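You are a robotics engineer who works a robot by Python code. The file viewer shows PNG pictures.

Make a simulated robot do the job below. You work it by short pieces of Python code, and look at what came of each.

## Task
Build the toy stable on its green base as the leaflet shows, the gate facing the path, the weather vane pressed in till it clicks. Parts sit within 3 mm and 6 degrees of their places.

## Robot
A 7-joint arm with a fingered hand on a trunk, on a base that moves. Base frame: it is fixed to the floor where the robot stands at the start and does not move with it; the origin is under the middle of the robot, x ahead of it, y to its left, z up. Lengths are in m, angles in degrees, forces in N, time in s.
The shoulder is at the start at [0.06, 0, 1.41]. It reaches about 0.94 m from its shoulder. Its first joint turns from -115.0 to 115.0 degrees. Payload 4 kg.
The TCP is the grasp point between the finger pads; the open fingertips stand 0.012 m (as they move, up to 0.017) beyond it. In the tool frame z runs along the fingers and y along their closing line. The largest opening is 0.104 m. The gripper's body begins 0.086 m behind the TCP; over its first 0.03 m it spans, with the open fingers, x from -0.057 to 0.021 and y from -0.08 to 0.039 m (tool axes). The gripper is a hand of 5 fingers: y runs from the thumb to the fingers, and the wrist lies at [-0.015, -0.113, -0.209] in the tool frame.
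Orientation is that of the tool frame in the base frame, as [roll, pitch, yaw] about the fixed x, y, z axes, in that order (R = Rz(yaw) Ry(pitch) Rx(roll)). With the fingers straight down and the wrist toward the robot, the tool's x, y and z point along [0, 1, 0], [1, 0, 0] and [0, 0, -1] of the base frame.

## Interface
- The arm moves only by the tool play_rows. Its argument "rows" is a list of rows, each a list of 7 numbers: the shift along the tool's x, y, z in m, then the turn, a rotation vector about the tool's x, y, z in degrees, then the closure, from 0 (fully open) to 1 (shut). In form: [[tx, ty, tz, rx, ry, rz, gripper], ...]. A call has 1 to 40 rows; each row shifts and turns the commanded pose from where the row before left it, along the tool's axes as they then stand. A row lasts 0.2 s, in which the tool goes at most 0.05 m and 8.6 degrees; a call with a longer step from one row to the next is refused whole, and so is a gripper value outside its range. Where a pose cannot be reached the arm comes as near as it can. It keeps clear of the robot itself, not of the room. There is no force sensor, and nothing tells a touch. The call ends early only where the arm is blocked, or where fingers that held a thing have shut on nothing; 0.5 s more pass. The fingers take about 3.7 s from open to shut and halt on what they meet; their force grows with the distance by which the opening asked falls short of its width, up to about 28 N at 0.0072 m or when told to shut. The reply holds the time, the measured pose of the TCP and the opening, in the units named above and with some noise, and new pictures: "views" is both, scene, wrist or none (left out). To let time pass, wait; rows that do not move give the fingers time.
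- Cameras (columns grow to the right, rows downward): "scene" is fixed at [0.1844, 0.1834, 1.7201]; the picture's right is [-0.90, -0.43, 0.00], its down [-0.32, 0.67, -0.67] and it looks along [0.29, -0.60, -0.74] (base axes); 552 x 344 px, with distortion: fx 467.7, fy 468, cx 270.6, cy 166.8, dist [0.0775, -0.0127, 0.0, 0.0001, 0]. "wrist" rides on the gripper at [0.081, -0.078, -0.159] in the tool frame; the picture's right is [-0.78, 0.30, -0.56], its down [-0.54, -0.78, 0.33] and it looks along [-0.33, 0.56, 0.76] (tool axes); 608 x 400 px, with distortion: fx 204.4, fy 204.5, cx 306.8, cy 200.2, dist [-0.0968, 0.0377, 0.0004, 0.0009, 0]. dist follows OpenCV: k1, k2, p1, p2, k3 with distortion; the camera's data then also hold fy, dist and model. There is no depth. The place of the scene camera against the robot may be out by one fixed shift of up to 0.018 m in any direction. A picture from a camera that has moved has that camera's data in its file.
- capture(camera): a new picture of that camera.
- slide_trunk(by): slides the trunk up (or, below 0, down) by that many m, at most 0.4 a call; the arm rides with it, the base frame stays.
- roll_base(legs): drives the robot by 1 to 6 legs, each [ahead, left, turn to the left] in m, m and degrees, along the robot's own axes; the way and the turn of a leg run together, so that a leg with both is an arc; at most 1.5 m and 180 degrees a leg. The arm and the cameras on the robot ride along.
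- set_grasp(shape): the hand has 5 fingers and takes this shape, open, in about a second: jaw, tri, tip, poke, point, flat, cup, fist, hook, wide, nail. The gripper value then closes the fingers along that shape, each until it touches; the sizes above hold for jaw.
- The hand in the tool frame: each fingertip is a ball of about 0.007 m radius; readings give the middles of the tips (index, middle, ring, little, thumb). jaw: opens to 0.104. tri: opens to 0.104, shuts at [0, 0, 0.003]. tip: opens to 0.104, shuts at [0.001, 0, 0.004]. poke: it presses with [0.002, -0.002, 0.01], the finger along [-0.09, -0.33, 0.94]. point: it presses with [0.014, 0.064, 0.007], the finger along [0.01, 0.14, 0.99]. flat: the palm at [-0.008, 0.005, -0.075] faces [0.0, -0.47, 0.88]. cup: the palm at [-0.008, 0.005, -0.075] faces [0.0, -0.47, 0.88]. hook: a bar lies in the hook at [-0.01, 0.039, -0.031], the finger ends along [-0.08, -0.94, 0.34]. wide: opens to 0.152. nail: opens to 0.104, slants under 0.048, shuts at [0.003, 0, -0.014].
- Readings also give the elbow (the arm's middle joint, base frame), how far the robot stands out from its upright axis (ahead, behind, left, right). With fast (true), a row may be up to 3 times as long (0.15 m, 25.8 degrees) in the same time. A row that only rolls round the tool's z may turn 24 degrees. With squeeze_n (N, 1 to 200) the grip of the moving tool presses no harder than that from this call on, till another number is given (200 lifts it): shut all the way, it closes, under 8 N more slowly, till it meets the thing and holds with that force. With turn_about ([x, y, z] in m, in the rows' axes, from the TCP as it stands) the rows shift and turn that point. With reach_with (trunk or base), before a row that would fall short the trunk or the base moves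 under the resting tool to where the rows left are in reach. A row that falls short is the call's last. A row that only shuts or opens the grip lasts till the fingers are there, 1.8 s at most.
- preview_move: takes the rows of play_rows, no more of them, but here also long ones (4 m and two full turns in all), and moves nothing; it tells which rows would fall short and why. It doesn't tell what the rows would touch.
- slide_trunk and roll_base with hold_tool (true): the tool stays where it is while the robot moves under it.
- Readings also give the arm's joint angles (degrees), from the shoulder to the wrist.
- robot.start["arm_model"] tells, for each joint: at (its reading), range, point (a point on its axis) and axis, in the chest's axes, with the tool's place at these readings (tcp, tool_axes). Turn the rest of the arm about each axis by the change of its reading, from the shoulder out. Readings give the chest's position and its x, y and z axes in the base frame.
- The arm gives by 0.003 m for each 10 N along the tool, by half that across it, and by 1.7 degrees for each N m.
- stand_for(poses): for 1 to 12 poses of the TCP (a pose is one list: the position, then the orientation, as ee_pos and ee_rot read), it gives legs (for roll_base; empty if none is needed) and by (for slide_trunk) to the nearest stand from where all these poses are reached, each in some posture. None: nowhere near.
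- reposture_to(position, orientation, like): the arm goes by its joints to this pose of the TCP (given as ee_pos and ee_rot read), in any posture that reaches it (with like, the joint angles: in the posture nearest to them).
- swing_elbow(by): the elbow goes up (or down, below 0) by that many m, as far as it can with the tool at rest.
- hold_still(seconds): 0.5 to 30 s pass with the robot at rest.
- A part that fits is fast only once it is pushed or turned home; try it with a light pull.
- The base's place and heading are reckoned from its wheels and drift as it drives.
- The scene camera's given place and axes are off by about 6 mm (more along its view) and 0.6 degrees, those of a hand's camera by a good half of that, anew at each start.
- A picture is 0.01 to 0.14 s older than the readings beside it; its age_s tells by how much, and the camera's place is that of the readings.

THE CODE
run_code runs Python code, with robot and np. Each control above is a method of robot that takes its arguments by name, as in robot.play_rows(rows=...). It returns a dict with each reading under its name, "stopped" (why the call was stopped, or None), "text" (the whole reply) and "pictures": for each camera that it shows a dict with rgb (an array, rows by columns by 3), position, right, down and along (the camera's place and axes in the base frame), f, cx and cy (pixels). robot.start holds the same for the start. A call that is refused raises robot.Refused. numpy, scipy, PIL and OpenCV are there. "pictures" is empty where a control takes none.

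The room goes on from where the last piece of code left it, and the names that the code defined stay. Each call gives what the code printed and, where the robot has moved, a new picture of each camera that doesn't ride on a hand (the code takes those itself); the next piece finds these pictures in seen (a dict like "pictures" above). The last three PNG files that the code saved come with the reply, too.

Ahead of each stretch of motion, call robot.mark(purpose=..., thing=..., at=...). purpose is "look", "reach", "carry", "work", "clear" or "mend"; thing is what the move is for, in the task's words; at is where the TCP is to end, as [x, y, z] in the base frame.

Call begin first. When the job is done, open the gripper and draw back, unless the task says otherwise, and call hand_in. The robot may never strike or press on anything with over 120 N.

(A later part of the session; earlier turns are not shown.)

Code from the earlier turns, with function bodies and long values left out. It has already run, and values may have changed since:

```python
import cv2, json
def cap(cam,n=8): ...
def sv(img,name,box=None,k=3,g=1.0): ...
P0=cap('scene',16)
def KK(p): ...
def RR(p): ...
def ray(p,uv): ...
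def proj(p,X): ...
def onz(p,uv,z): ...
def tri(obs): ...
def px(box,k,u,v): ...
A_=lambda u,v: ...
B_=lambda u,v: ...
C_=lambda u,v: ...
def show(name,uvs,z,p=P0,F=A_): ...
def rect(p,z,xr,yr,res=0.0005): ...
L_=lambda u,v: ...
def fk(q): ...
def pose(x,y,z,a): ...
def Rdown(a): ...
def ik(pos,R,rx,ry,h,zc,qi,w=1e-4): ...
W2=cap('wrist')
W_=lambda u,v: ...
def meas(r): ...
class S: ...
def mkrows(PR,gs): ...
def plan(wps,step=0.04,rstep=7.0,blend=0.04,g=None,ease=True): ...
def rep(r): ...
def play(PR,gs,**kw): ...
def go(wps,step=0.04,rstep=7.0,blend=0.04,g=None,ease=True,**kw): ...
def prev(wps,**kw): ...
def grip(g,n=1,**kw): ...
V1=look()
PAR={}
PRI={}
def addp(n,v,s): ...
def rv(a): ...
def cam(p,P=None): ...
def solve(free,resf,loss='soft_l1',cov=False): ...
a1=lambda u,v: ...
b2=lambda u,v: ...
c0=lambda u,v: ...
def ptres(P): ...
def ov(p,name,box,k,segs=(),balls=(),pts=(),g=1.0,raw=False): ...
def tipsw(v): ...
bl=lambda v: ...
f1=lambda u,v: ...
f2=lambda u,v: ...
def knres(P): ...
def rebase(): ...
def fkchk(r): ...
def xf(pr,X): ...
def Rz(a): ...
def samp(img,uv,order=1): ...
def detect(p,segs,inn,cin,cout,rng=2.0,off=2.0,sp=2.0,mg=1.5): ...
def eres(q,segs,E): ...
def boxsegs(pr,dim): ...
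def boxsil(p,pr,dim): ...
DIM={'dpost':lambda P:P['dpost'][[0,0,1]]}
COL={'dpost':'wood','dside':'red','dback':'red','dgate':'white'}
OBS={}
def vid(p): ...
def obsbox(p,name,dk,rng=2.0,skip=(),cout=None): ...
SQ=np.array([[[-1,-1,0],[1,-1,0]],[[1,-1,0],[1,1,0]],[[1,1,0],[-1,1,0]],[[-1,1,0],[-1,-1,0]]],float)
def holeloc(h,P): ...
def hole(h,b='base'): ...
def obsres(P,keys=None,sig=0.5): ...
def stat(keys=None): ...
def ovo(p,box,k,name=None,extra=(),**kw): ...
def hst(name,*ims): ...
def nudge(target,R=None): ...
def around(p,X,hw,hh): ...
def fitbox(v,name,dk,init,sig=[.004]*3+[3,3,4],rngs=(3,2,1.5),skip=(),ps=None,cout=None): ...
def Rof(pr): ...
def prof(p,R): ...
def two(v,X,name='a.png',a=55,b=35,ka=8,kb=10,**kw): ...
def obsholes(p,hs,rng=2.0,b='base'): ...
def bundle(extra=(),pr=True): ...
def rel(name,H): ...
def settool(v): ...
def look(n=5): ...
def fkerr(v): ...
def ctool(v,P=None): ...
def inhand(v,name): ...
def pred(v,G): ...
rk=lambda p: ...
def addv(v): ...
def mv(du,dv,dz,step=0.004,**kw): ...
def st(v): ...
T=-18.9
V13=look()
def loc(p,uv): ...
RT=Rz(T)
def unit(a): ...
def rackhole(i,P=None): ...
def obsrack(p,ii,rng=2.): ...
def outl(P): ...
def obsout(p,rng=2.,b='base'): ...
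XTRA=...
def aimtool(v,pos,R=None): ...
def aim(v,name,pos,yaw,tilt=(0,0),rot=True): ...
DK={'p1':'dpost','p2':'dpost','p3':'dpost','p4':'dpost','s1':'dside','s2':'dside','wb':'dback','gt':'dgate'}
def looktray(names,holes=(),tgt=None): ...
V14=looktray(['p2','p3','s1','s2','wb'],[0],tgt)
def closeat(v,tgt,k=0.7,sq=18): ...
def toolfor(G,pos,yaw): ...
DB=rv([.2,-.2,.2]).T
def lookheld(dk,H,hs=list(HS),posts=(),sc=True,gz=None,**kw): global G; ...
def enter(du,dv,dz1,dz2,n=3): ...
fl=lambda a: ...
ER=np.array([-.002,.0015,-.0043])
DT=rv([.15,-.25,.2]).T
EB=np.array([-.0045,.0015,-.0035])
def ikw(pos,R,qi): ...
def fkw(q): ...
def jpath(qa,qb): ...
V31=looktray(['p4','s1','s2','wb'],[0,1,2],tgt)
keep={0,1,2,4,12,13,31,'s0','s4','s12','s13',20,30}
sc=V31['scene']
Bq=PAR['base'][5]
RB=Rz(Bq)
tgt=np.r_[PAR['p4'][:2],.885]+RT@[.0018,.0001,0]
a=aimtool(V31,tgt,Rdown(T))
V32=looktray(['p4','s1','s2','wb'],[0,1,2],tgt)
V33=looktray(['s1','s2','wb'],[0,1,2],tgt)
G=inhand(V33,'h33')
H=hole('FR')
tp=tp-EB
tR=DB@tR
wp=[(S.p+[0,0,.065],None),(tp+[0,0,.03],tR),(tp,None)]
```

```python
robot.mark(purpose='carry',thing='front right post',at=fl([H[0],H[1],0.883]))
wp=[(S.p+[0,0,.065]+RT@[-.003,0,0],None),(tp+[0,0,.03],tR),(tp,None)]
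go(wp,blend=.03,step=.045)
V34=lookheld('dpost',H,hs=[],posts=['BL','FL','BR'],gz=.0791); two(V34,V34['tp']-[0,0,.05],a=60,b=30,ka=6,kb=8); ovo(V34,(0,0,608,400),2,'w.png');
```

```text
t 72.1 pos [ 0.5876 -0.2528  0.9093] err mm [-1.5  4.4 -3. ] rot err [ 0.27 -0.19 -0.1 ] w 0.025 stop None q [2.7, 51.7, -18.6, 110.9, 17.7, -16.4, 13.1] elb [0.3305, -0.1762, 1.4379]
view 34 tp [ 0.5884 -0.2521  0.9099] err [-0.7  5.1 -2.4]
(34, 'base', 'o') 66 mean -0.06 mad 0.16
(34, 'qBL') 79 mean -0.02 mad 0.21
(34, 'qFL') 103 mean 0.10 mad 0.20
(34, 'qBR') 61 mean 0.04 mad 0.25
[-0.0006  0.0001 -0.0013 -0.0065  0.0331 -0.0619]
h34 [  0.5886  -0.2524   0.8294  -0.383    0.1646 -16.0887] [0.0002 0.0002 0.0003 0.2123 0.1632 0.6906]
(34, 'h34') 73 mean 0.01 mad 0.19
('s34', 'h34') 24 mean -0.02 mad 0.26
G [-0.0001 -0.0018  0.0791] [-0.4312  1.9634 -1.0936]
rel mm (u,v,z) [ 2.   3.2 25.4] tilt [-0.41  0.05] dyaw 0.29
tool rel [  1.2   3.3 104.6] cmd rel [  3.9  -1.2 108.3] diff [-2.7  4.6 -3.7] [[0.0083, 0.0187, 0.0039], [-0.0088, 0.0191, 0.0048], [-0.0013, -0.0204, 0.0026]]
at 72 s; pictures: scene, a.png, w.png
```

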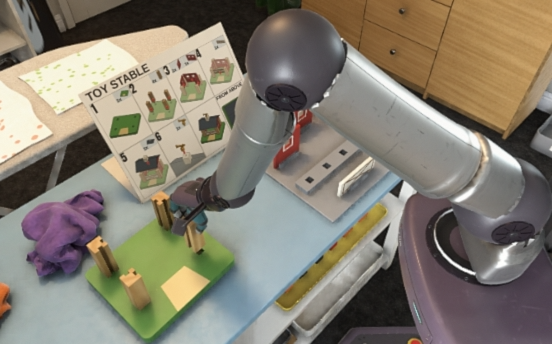

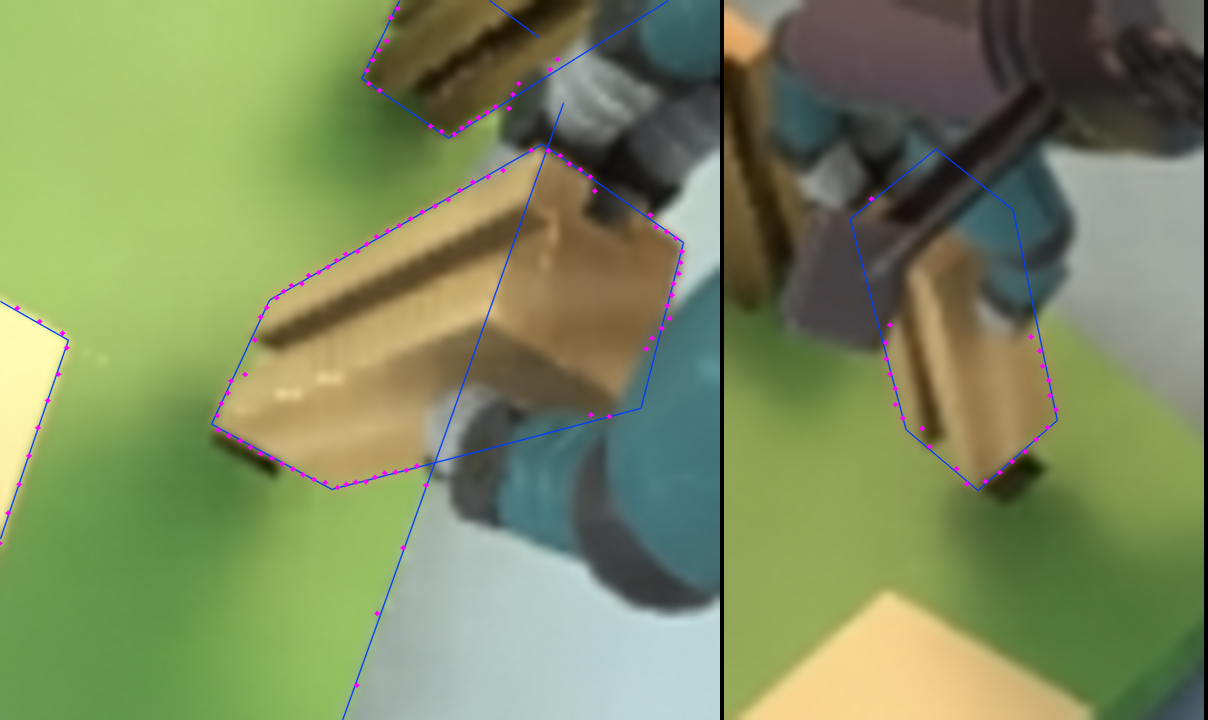

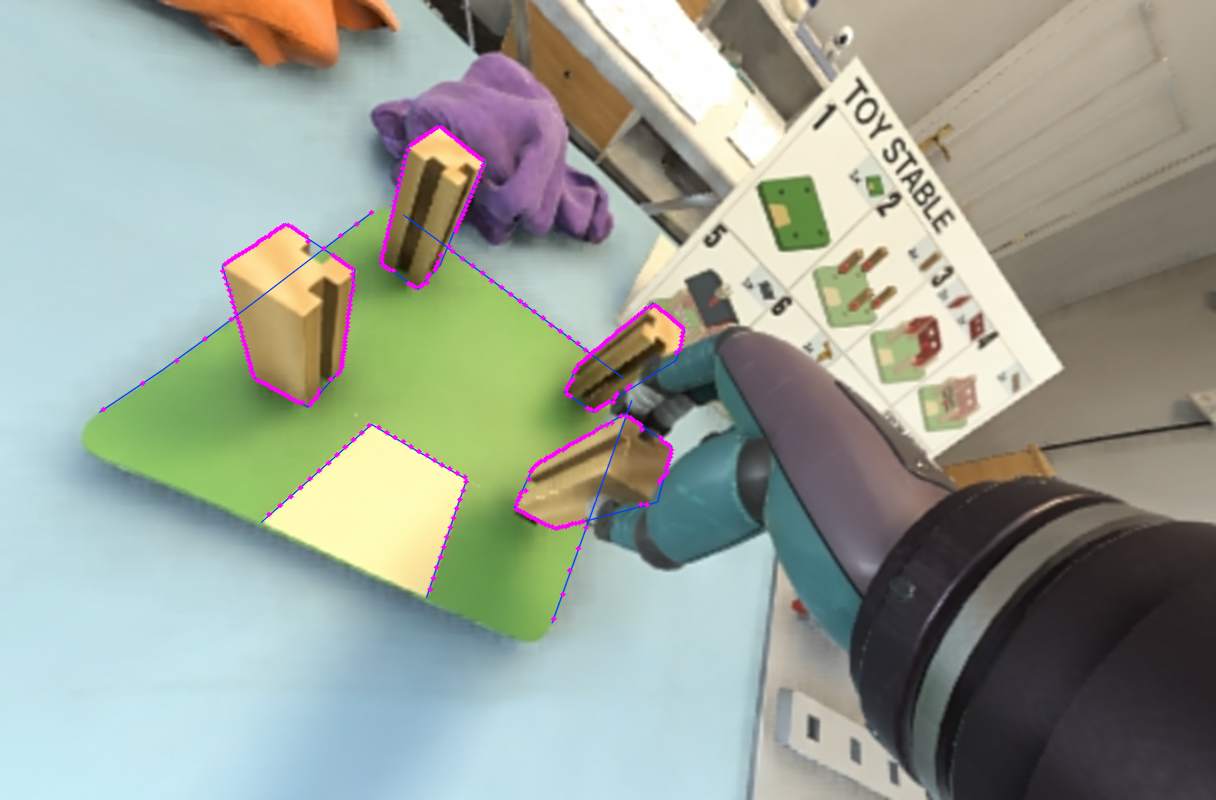

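```python
mv(-1.7,-2.6,-10,step=0.004)
V35=lookheld('dpost',H,hs=[],posts=['BL','FL','BR'],gz=.0791)
```

```text
t 73.0 pos [ 0.586  -0.2561  0.9001] err mm [-0.7  3.1 -2.2] rot err [ 0.27 -0.19 -0.2 ] w 0.025 stop None q [3.9, 52.7, -17.7, 111.2, 16.9, -18.0, 13.4] elb [0.3358, -0.1807, 1.4311]
view 35 tp [ 0.5841 -0.2563  0.9005] err [-2.6  2.9 -1.7]
(35, 'base', 'o') 64 mean -0.09 mad 0.16
(35, 'qBL') 78 mean -0.02 mad 0.21
(35, 'qFL') 106 mean 0.10 mad 0.16
(35, 'qBR') 66 mean -0.02 mad 0.26
[ 0.0004 -0.0003 -0.0003  0.0039 -0.0459 -0.0324]
h35 [  0.5854  -0.2575   0.8211  -0.6246   0.1011 -15.8325] [0.0002 0.0002 0.0003 0.2139 0.1638 0.7045]
(35, 'h35') 74 mean 0.01 mad 0.21
('s35', 'h35') 24 mean -0.18 mad 0.24
G [-0.0006 -0.0016  0.0791] [-0.6302  1.8381 -0.8345]
rel mm (u,v,z) [ 0.4 -2.6 17.1] tilt [-0.63 -0.08] dyaw 0.55
tool rel [-0.7 -2.  96.2] cmd rel [ 2.2 -3.8 98.3] diff [-2.9  1.8 -2.1] [[0.0083, 0.0187, 0.0039], [-0.0088, 0.0191, 0.0048], [-0.0013, -0.0204, 0.0026]]
at 73 s; pictures: scene
```

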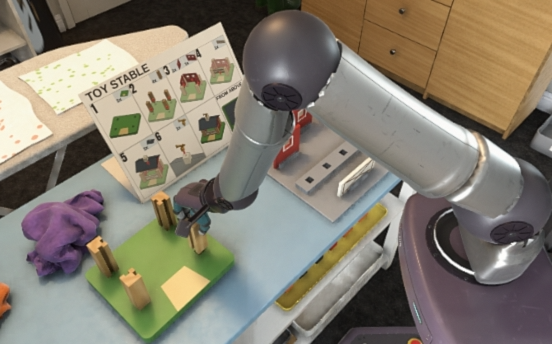

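```python
mv(-0.3,1.2,-2.5)
V36=lookheld('dpost',H,hs=[],posts=['BL','FL','BR'],gz=.0791)
```

```text
t 73.6 pos [ 0.5833 -0.2545  0.8972] err mm [-3.5  3.5 -2.6] rot err [ 0.37 -0.22 -0.1 ] w 0.025 stop None q [3.8, 53.2, -17.5, 111.0, 17.1, -18.3, 13.5] elb [0.3368, -0.1808, 1.429]
view 36 tp [ 0.5856 -0.2544  0.8983] err [-1.2  3.5 -1.5]
(36, 'base', 'o') 62 mean -0.13 mad 0.16
(36, 'qBL') 79 mean -0.04 mad 0.19
(36, 'qFL') 107 mean 0.10 mad 0.22
(36, 'qBR') 68 mean -0.06 mad 0.23
[-0.0014 -0.0008 -0.0016 -0.005  -0.0337 -0.0168]
h36 [  0.5852  -0.2557   0.8175  -0.4464  -0.0396 -16.3236] [0.0002 0.0002 0.0003 0.2173 0.163  0.7036]
(36, 'h36') 73 mean 0.01 mad 0.17
('s36', 'h36') 21 mean -0.25 mad 0.29
G [-0.0002 -0.0016  0.0792] [-0.4869  1.7747 -1.3596]
rel mm (u,v,z) [-0.3 -0.9 13.5] tilt [-0.42 -0.16] dyaw 0.06
tool rel [-1.4 -0.8 92.7] cmd rel [ 1.9 -2.6 95.8] diff [-3.3  1.9 -3. ] [[0.0083, 0.0187, 0.0039], [-0.0088, 0.0191, 0.0048], [-0.0013, -0.0204, 0.0026]]
at 74 s; pictures: scene
```

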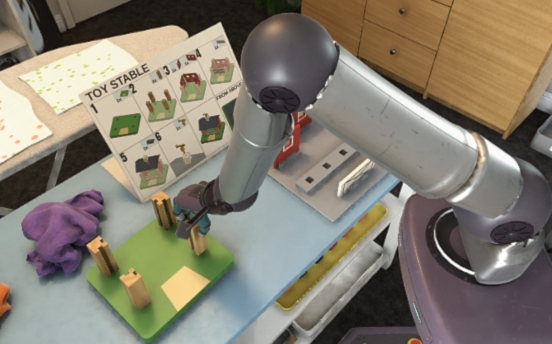

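```python
enter(0.3,0.7,-0.3,-4.5)
V37=lookheld('dpost',H,hs=[],posts=['BL','FL','BR'],gz=.0791)
```

```text
t 74.7 pos [ 0.5848 -0.2556  0.8912] err mm [-2.5  1.8 -3.8] rot err [ 0.27 -0.19 -0.1 ] w 0.025 stop None q [4.0, 53.9, -17.3, 110.7, 17.1, -18.7, 13.6] elb [0.3393, -0.1781, 1.4255]
view 37 tp [ 0.5861 -0.2546  0.892 ] err [-1.1  2.8 -2.9]
(37, 'base', 'o') 63 mean -0.07 mad 0.17
(37, 'qBL') 81 mean -0.04 mad 0.25
(37, 'qFL') 105 mean 0.08 mad 0.16
(37, 'qBR') 69 mean 0.04 mad 0.23
[-0.0019 -0.0005  0.0005 -0.0348  0.0084  0.0314]
h37 [  0.5853  -0.2553   0.8134  -0.2792  -0.1138 -16.296 ] [0.0002 0.0002 0.0003 0.2245 0.1657 0.712 ]
(37, 'h37') 72 mean 0.03 mad 0.19
('s37', 'h37') 22 mean -0.07 mad 0.17
G [ 0.0001 -0.0016  0.0792] [-0.309   1.7306 -1.3013]
rel mm (u,v,z) [-0.3 -0.5  9.4] tilt [-0.24 -0.19] dyaw 0.09
tool rel [-1.3 -0.6 88.6] cmd rel [ 2.2 -1.9 91. ] diff [-3.5  1.3 -2.4] [[0.0083, 0.0187, 0.0039], [-0.0088, 0.0191, 0.0048], [-0.0013, -0.0204, 0.0026]]
at 75 s; pictures: scene
```

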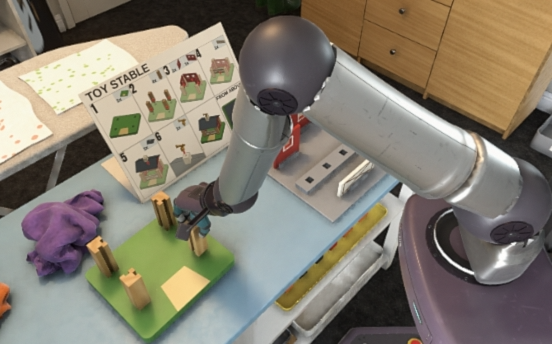

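```python
mv(0.3,0.2,-12,step=0.003)
V38=lookheld('dpost',H,hs=[],posts=['BL','FL','BR'])
for v in (V34,):
    hst('a.png',*[rect(cam(v),PAR['base'][2]+.0997,(PAR[q][0]-.025,PAR[q][0]+.025),(PAR[q][1]-.025,PAR[q][1]+.025),0.0001).clip(0,255).astype(np.uint8) for q in('qFL','qBL','qBR')])
sv(V38,'b.png',(90,30,260,215),7)
```

```text
t 75.9 pos [ 0.585  -0.2559  0.8821] err mm [-2.6  1.4 -0.9] rot err [ 0.27 -0.19 -0.  ] w 0.0249 stop None q [4.8, 55.5, -16.6, 110.0, 16.8, -19.9, 13.9] elb [0.3466, -0.1833, 1.418]
view 38 tp [ 0.5854 -0.2565  0.8838] err [-2.2  0.8  0.8]
(38, 'base', 'o') 63 mean -0.04 mad 0.12
(38, 'qBL') 79 mean -0.04 mad 0.24
(38, 'qFL') 107 mean 0.07 mad 0.19
(38, 'qBR') 67 mean 0.04 mad 0.22
[-0.0006  0.     -0.0009 -0.0189 -0.0156  0.007 ]
h38 [  0.5862  -0.2556   0.8027   1.2098   0.2362 -15.7968] [0.0002 0.0003 0.0008 0.3389 0.242  0.7372]
(38, 'h38') 73 mean 0.07 mad 0.25
('s38', 'h38') 21 mean -0.01 mad 0.20
G [ 0.001  -0.0016  0.0801] [ 0.9999  2.5756 -0.8537]
rel mm (u,v,z) [ 0.7 -0.6 -1.3] tilt [1.09 0.57] dyaw 0.59
tool rel [-0.5 -1.8 78.8] cmd rel [ 2.5 -1.7 79. ] diff [-3.  -0.  -0.2] [[0.0083, 0.0187, 0.0039], [-0.0088, 0.0191, 0.0048], [-0.0013, -0.0204, 0.0026]]
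at 76 s; pictures: scene, a.png, b.png
```

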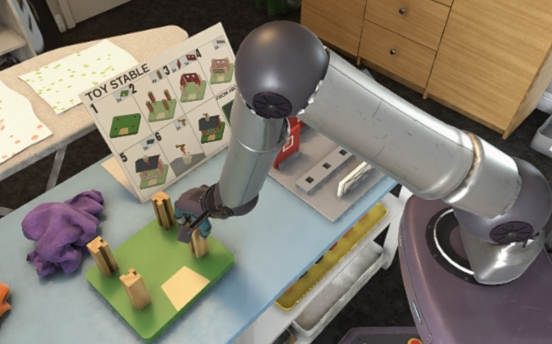

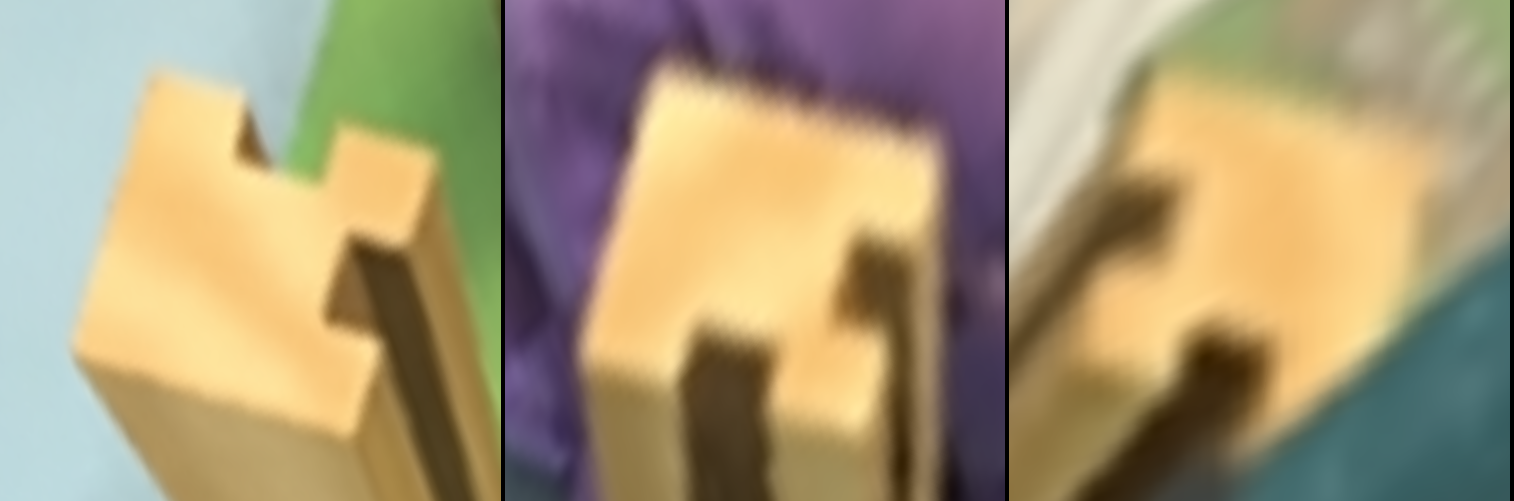

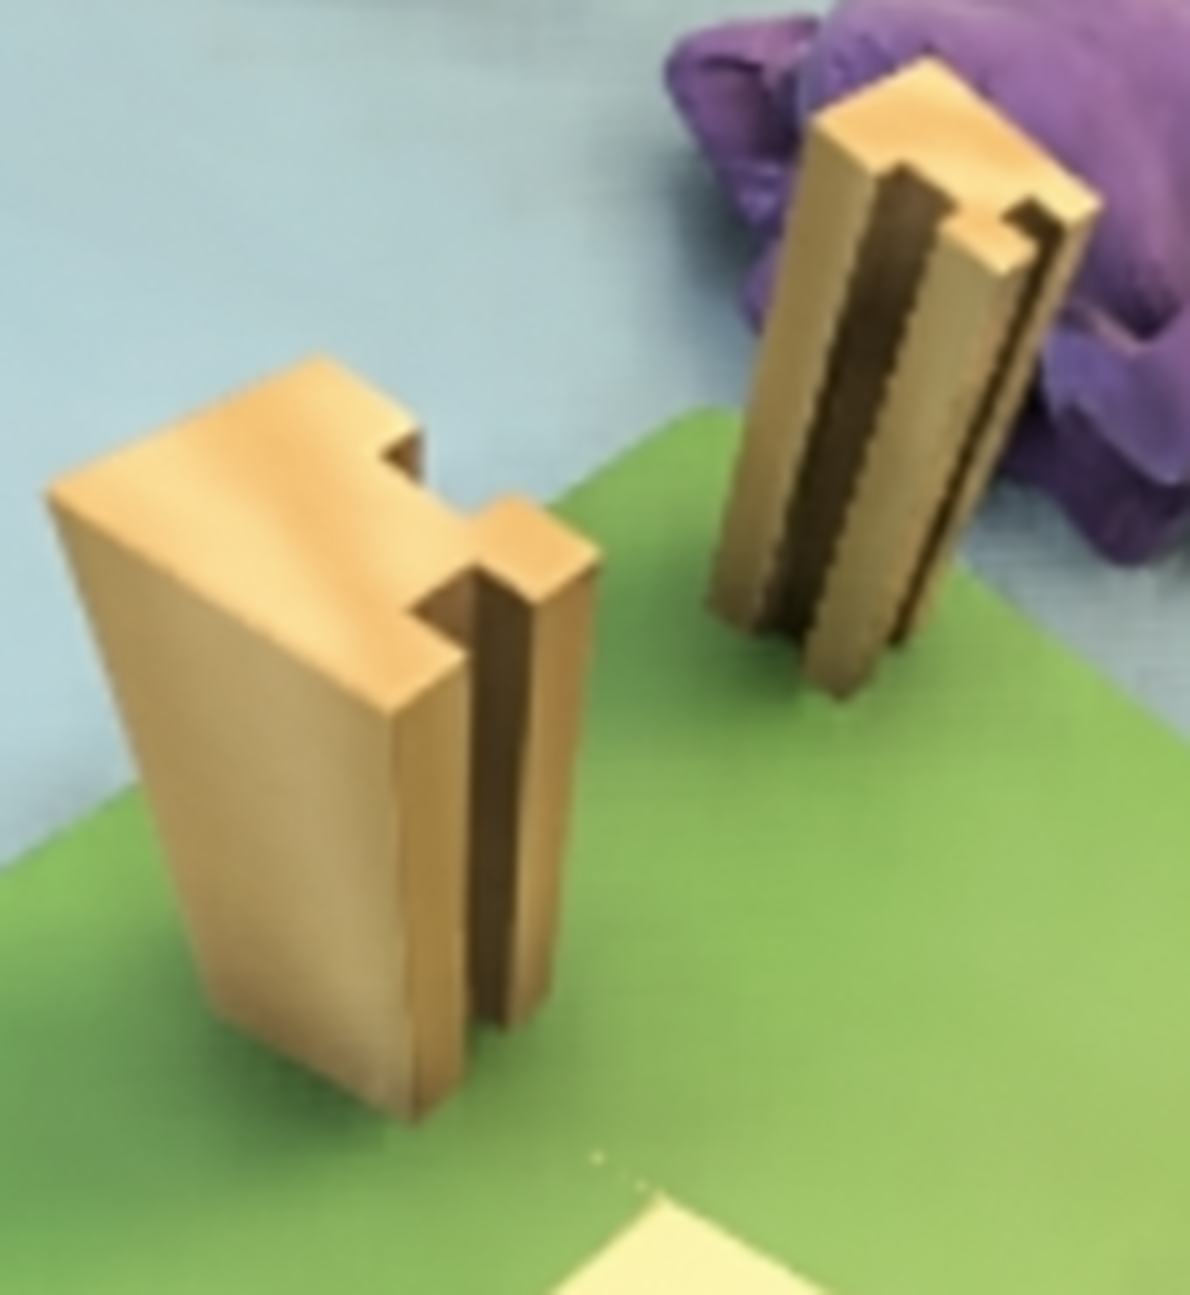

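```python
def face(p,name,dk,side=-1,res=.0002,m=.01):
    d=DIM[dk](PAR); ys=np.arange(d[1]/2+m,-d[1]/2-m,-res); zs=np.arange(d[2]+m,-m,-res); Z,Y=np.meshgrid(zs,ys,indexing='ij')
    uv=proj(cam(p),xf(PAR[name],np.stack([np.full(Y.size,side*d[0]/2),Y.ravel(),Z.ravel()],1))).astype(np.float32)
    return cv2.remap(p['rgb'].astype(np.float32),uv[:,0].reshape(Y.shape),uv[:,1].reshape(Y.shape),cv2.INTER_CUBIC).clip(0,255).astype(np.uint8)
hst('a.png',face(V32,'s1','dside'),face(V14,'wb','dback')); hst('b.png',face(W2,'gt','dgate'),face(P0,'gt','dgate'))
robot.mark(purpose='clear',thing='front right post',at=fl([H[0],H[1],0.94]))
grip(0.5)
```

```text
t 77.4 pos [ 0.5838 -0.256   0.8809] err mm [-3.8  1.3 -2.1] rot err [ 0.27 -0.19 -0.1 ] w 0.0519 stop None q [4.8, 55.7, -16.6, 110.1, 16.7, -20.0, 14.0] elb [0.3466, -0.1802, 1.4192]
at 77 s; pictures: scene, a.png, b.png
```

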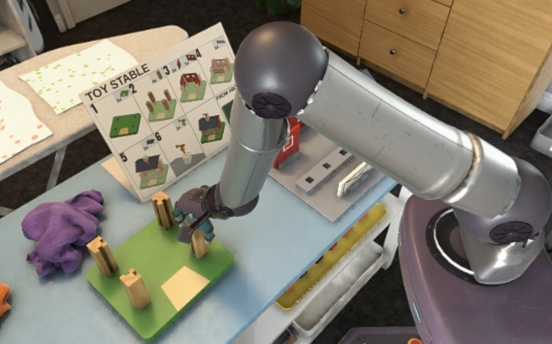

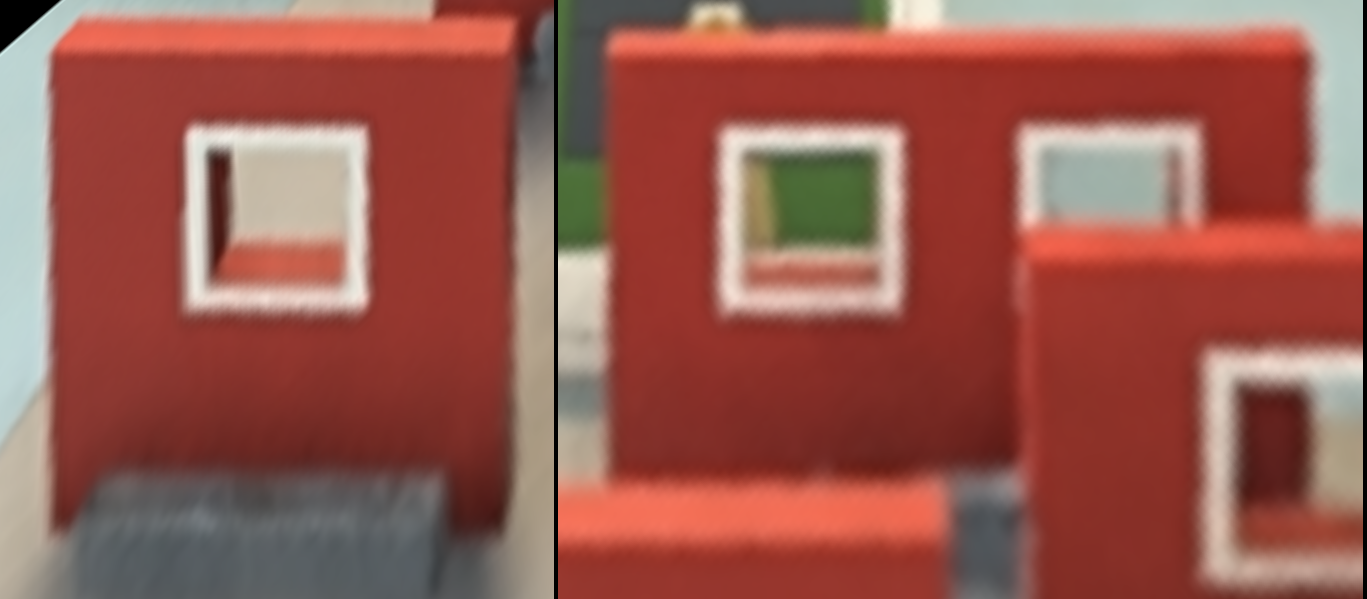

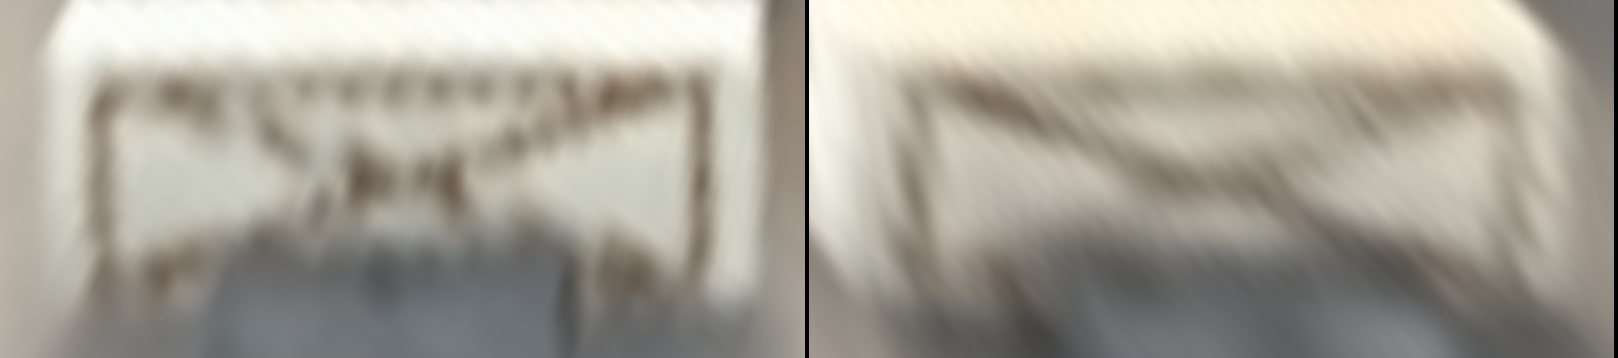

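```python
for dk,ns,h in (('dside',['s1','s2'],.0968),('dback',['wb'],.0968),('dgate',['gt'],.0490)):
    d=PAR[dk][2]-h; PAR[dk][2]=h; PAR[dk][0]=.008; addp(dk,PAR[dk],[.0002,.0005,.0005])
    for n in ns: PAR[n][2]+=d; PRI[n][0][2]=PAR[n][2]; PRI[n][1][2]=.002
top=lambda n:xf(PAR[n],[0,0,DIM[DK[n]](PAR)[2]])
tgt=top('s1')-[0,0,.0085]; print(tgt)
robot.mark(purpose='reach',thing='right side wall',at=fl(tgt))
ER=np.array([-.003,.0015,-.0035])
PR,gs=plan([(S.p+[0,0,.075],None),(tgt-ER+[0,0,.07],DT@Rdown(PAR['s1'][5])),(tgt-ER,None)],blend=0.03,step=.045)
gs=[.5]*3+[.68]*(len(gs)-3); play(PR,gs)
V39=looktray(['s1','wb'],[0,1],tgt)
two(V39,V39['tp']-[0,0,.02],a=70,ka=6,kb=8)
addp('qFR',[*hole('FR'),0,0,Bq],[.002,.002,.001,.2,.2,2])
```

```text
[ 0.5277 -0.6053  0.8803]
t 80.3 pos [ 0.5273 -0.6052  0.8841] err mm [-3.4  1.6  0.3] rot err [ 0.15 -0.25  0.28] w 0.0345 stop None q [79.3, 57.5, 13.8, 98.9, -34.5, -10.7, 5.8] elb [0.2583, -0.523, 1.4112]
view 39 tp [ 0.5265 -0.606   0.8847] err [-4.2  0.8  0.9]
(39, 's1') 35 mean 0.09 mad 0.25
(39, 'wb') 28 mean -0.21 mad 0.26
(39, 'rack') 64 mean -0.38 mad 0.38
tool [ 0.5267 -0.6054  0.8839] rot [-0.0397 -0.0513  0.2411]
tool-target (u,v,z) mm [-0.9 -0.4  3.6]
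at 80 s; pictures: scene, a.png
```

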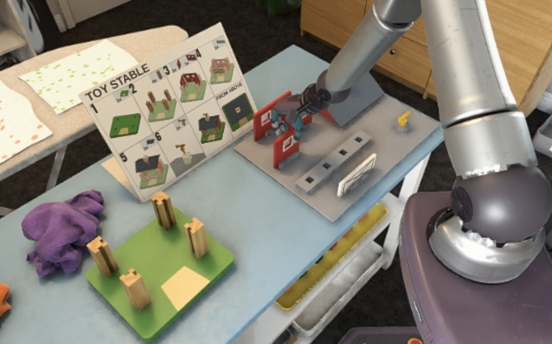

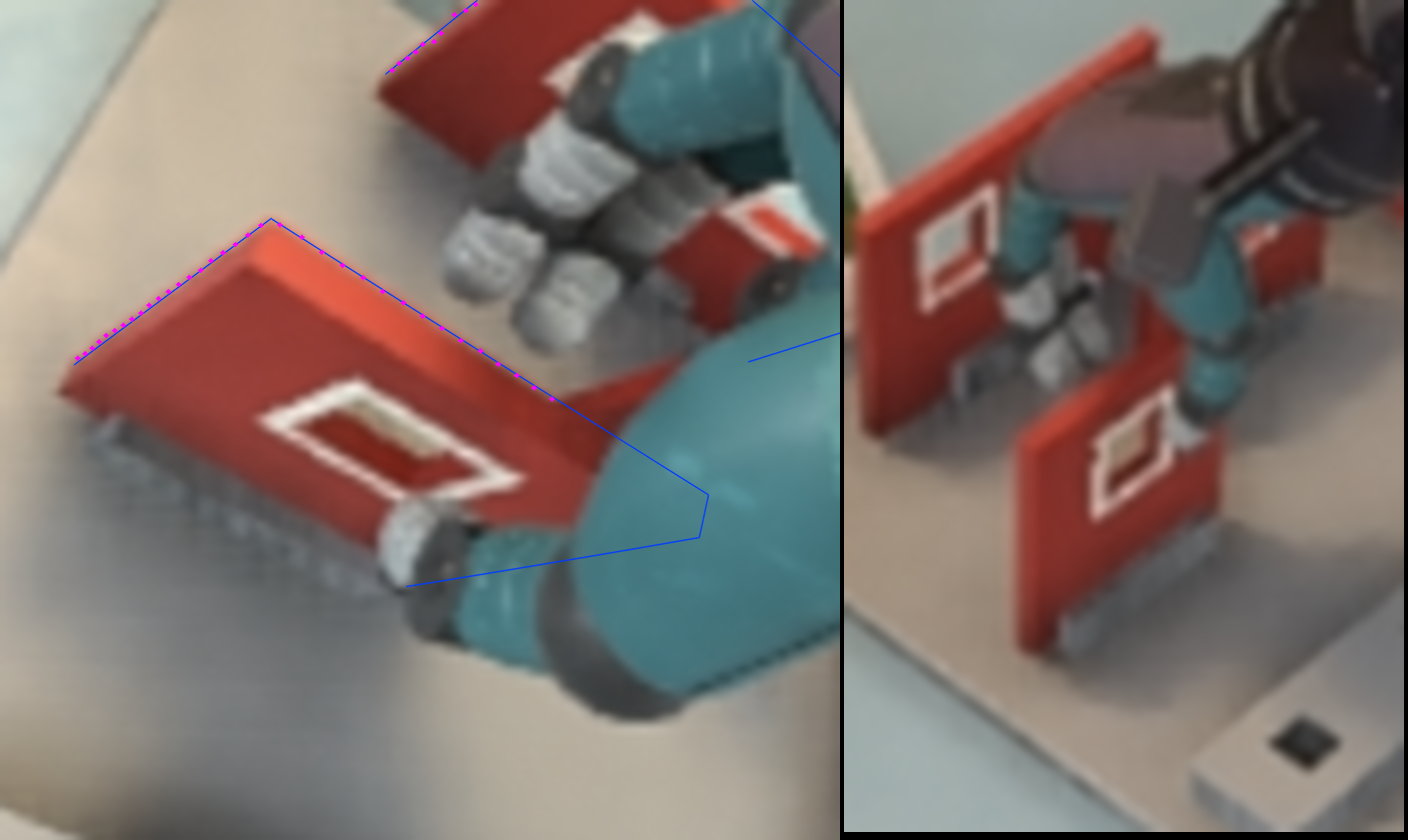

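```python
sc=V39['scene']
for rg in(2,1.5):
    for n in ('qBL','qBR','qFL','qFR'): obsbox(sc,n,'dpost',rg)
    PRI['qFR'][1][2]=.0003; solve(['qFR'],lambda P:obsres(P,[(vid(sc),'qFR')]))
rel('qFR',hole('FR')); stat([k for k in OBS if k[0]==vid(sc)])
p=S.p+RT@[.0005,.0002,-.003]; r=play([(p,S.R),(p,S.R)],[S.g,1.0],squeeze_n=18); print(r['fingertips'])
V40=looktray(['wb'],[0,1],tgt)
# fuller model of a panel: outline, top front crease and window frames
WIN={'dside':[0.],'dback':[-.030,.030],'dgate':[]}
addp('dwin',[.0181,.0335,.0044,.030],[.0005,.001,.0005,.001])  # half size, centre below top, frame offset, centre spacing
def winsegs(P,dk,side):
    h,c,o,sp=P['dwin']; d=DIM[dk](P)
    return np.concatenate([np.stack([np.full((4,2),side*o),np.sign(w)*sp+SQ[...,0]*h,d[2]-c+SQ[...,1]*h],-1) for w in WIN[dk]])
def obspanel(p,name,dk,rg,skip=(),cout=None):
    obsbox(p,name,dk,rg,skip,cout); pr=PAR[name]; R=Rof(pr); c=R.T@(cam(p)['position']-pr[:3]); side=np.sign(c[0]); ks=[(vid(p),name)]
    if WIN[dk] and abs(c[0])/np.linalg.norm(c)>.15:
        f=lambda P:xf(P[name],winsegs(P,dk,side)); m=SQ.mean(1); inn=np.concatenate([np.stack([0*m[:,0],m[:,0],m[:,1]],1)]*len(WIN[dk]))@R.T
        OBS[(vid(p),name,'w')]=(p,f,detect(p,f(PAR),inn,'red','!red',rg,off=1.0)); ks.append((vid(p),name,'w'))
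    if p['f']<300 and abs(c[0])/np.linalg.norm(c)>.15:
        def g(P):
            d=DIM[dk](P); return xf(P[name],np.array([[[side*d[0]/2,-d[1]/2,d[2]],[side*d[0]/2,0,d[2]]],[[side*d[0]/2,0,d[2]],[side*d[0]/2,d[1]/2,d[2]]]]))
        OBS[(vid(p),name,'c')]=(p,g,detect(p,g(PAR),np.array([[0,0,-1.]]*2),COL[dk],COL[dk],rg)); ks.append((vid(p),name,'c'))
    return ks
def fitpanel(v,name,dk,init,sig=[.004]*3+[3,3,4],rngs=(3,2,1.5),skip=(),ps=None,cout=None,extra=[]):
    addp(name,init,sig); ps=ps or (v,v['scene'])
    for rg in rngs:
        ks=sum([obspanel(p,name,dk,rg,skip,cout) for p in ps],[])
        sd=solve([name]+extra,lambda P:obsres(P,ks))
    print(name,PAR[name],sd[name],[PAR[e] for e in extra]); stat(ks); return PAR[name]
ks=[]
for p,n in ((V32,'s1'),(V14,'s1'),(V14,'wb'),(V32,'s2'),(V39,'s1'),(P0,'s1'),(P0,'wb')): ks+=obspanel(p,n,DK[n],1.5,skip=(0,2,4,6))
solve(['dwin'],lambda P:obsres(P,ks)); print(PAR['dwin']); stat(ks)
fitpanel(V40,'h40','dside',PAR['s1'],sig=[.001,.001,.0005,1,3,3],skip=(0,2,4,6)); G=inhand(V40,'h40'); print(G)
two(V40,V40['tp']-[0,0,.02],a=70,ka=6,kb=8)
```

```text
rel mm (u,v,z) [ 0.4 -0.6  0. ] tilt [ 0.09 -0.08] dyaw -0.1
('s39', 'qBL') 47 mean 0.07 mad 0.12
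('s39', 'qBR') 46 mean -0.01 mad 0.08
('s39', 'qFL') 48 mean 0.08 mad 0.13
('s39', 'qFR') 44 mean -0.05 mad 0.11
t 82.5 pos [ 0.527  -0.6056  0.88  ] err mm [-4.3  1.2 -0.8] rot err [ 0.12 -0.34  0.38] w 0.0006 stop None q [78.8, 58.0, 13.4, 98.5, -34.2, -11.1, 5.8] elb [0.264, -0.5228, 1.4034]
[[0.0097, 0.0049, 0.0042], [-0.0135, 0.0052, 0.0036], [-0.0252, -0.0073, -0.0623], [-0.036, -0.0079, -0.0677], [-0.0002, -0.0114, 0.0035]]
view 40 tp [ 0.5283 -0.6062  0.8801] err [-3.   0.6 -0.6]
(40, 'wb') 28 mean -0.04 mad 0.15
(40, 'rack') 65 mean -0.42 mad 0.42
tool [ 0.5282 -0.6053  0.8799] rot [-0.0998 -0.1025  0.3461]
tool-target (u,v,z) mm [ 0.4  0.1 -0.4]
[0.0184 0.0332 0.0042 0.0299]
(32, 's1') 68 mean -0.06 mad 0.16
(32, 's1', 'w') 53 mean 0.05 mad 0.13
(32, 's1', 'c') 47 mean -0.17 mad 0.17
(14, 's1') 65 mean 0.05 mad 0.22
(14, 's1', 'w') 50 mean 0.01 mad 0.07
(14, 's1', 'c') 46 mean -0.29 mad 0.29
(14, 'wb') 62 mean -0.16 mad 0.20
(14, 'wb', 'w') 64 mean -0.02 mad 0.08
(14, 'wb', 'c') 32 mean -0.32 mad 0.32
(32, 's2') 58 mean 0.10 mad 0.17
(32, 's2', 'w') 46 mean -0.00 mad 0.17
(32, 's2', 'c') 37 mean -0.36 mad 0.36
(39, 's1') 35 mean 0.09 mad 0.24
(39, 's1', 'w') 30 mean -0.24 mad 0.24
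(39, 's1', 'c') 25 mean -0.13 mad 0.14
('s0', 's1') 34 mean 0.09 mad 0.10
('s0', 's1', 'w') 19 mean -0.34 mad 0.36
('s0', 'wb') 43 mean -0.19 mad 0.19
('s0', 'wb', 'w') 36 mean -0.23 mad 0.24
h40 [  0.5275  -0.6044   0.792   -0.0684  -1.5555 -20.1612] [0.0002 0.0004 0.0004 0.2493 0.197  0.2286] []
(40, 'h40') 46 mean -0.03 mad 0.13
(40, 'h40', 'w') 22 mean -0.09 mad 0.13
(40, 'h40', 'c') 20 mean -0.05 mad 0.09
('s40', 'h40') 30 mean 0.08 mad 0.15
('s40', 'h40', 'w') 17 mean -0.26 mad 0.26
(array([ 0.0007, -0.0011,  0.0879]), array([[-0.0282,  0.9996, -0.0086],
       [ 0.9993,  0.028 , -0.0239],
       [-0.0236, -0.0092, -0.9997]]))
at 82 s; pictures: scene, a.png
```

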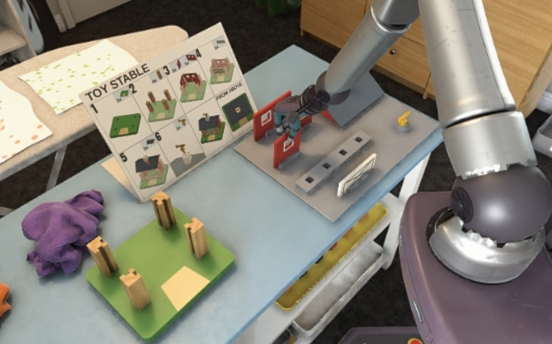

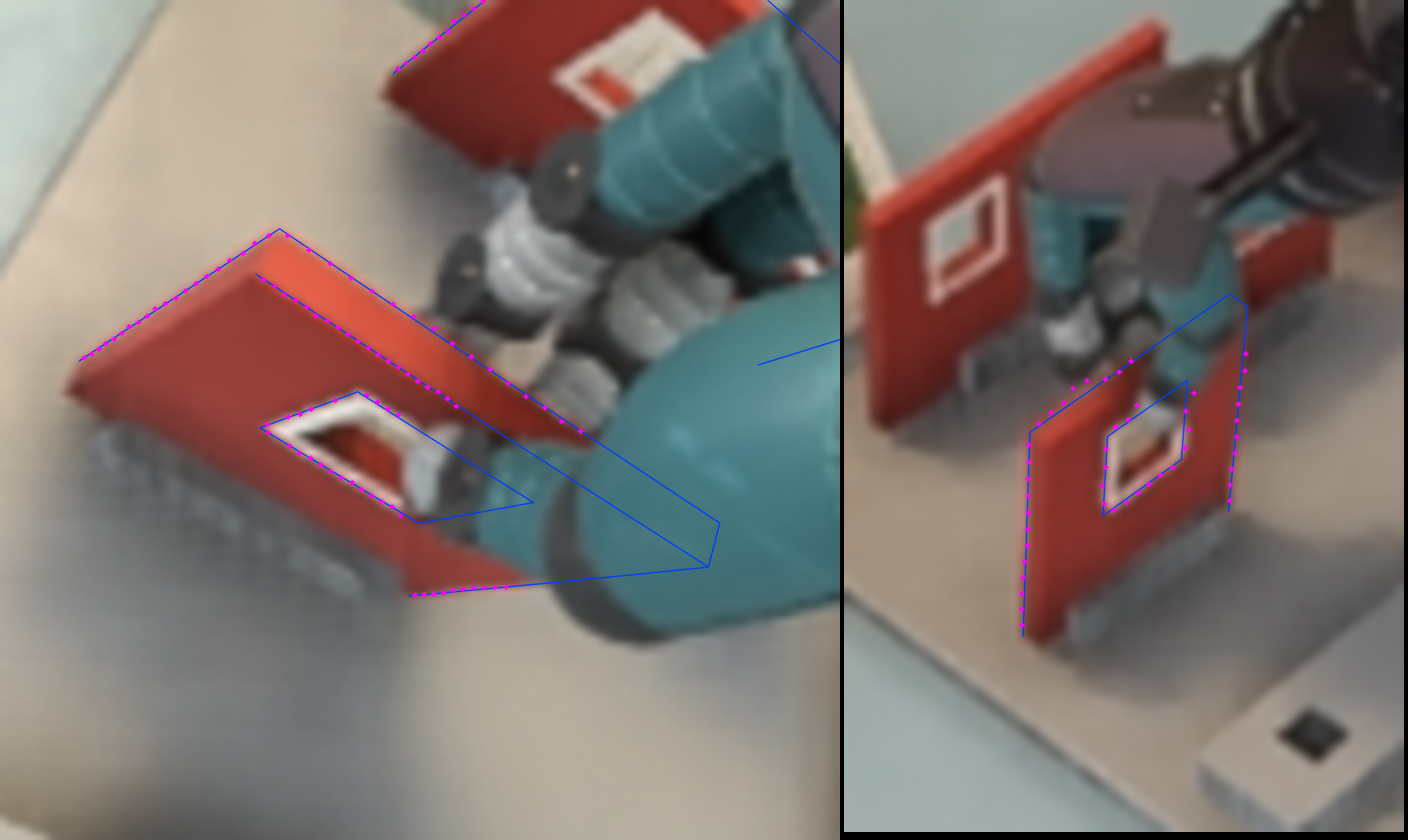

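```python
def slot(a,b):
    """middle (at base level) and yaw of the line between the facing grooves of two posts"""
    pa,pb=PAR['q'+a],PAR['q'+b]; d=np.round(unit(RB.T@(pb[:3]-pa[:3]))); h=PAR['dpost'][1]
    ga=xf(pa,d*.012+[0,0,h]); gb=xf(pb,-d*.012+[0,0,h]); m=(ga+gb)/2; m[2]=PAR['base'][2]
    return m,np.degrees(np.arctan2(*(gb-ga)[[1,0]]))-90
H,yw=slot('BR','FR'); yw=(yw+180)%360-180; print(H,yw)
robot.mark(purpose='carry',thing='right side wall',at=fl(H+[0,0,.088]))
tp,tR=toolfor(G,H+[0,0,.114],yw); tp=tp-np.array([-.003,.002,-.002]); tR=DB@tR
wp=[(S.p+[0,0,.115]+RT@[.002,0,0],None),(tp+[0,0,.03],tR),(tp,None)]
r=prev(wp,blend=.04)
if 'every row' in r['text']:
    go(wp,blend=.04,step=.04,rstep=8)
    V41=look(); ov(V41,'w.png',(0,0,608,400),2.5,segs=list(boxsegs(pred(V41,G),PAR['dside']))+[s for q in('qBL','qBR','qFL','qFR') for s in boxsegs(PAR[q],DIM['dpost'](PAR))]); sv(V41['scene'],'a.png',(70,130,260,344),6)
```

```text
[ 0.6385 -0.2711  0.804 ] 73.77943452711224
every row is in reach
fingertips at the last pose, as now bent (base frame): [[0.63, -0.261, 1.001], [0.653, -0.267, 1.001], [0.661, -0.279, 1.068], [0.672, -0.282, 1.074], [0.636, -0.28, 1.003]]
t 86.5 pos [ 0.6401 -0.2669  1.0047] err mm [-2.1  3.1 -3.1] rot err [ 0.31 -0.03  0.21] w 0.0 stop None q [72.9, 77.1, 74.0, 78.2, -43.0, 55.1, -60.2] elb [0.3133, -0.5389, 1.2977]
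view 41 tp [ 0.6379 -0.2666  1.0052] err [-4.3  3.4 -2.6]
at 86 s; pictures: scene, w.png, a.png
```

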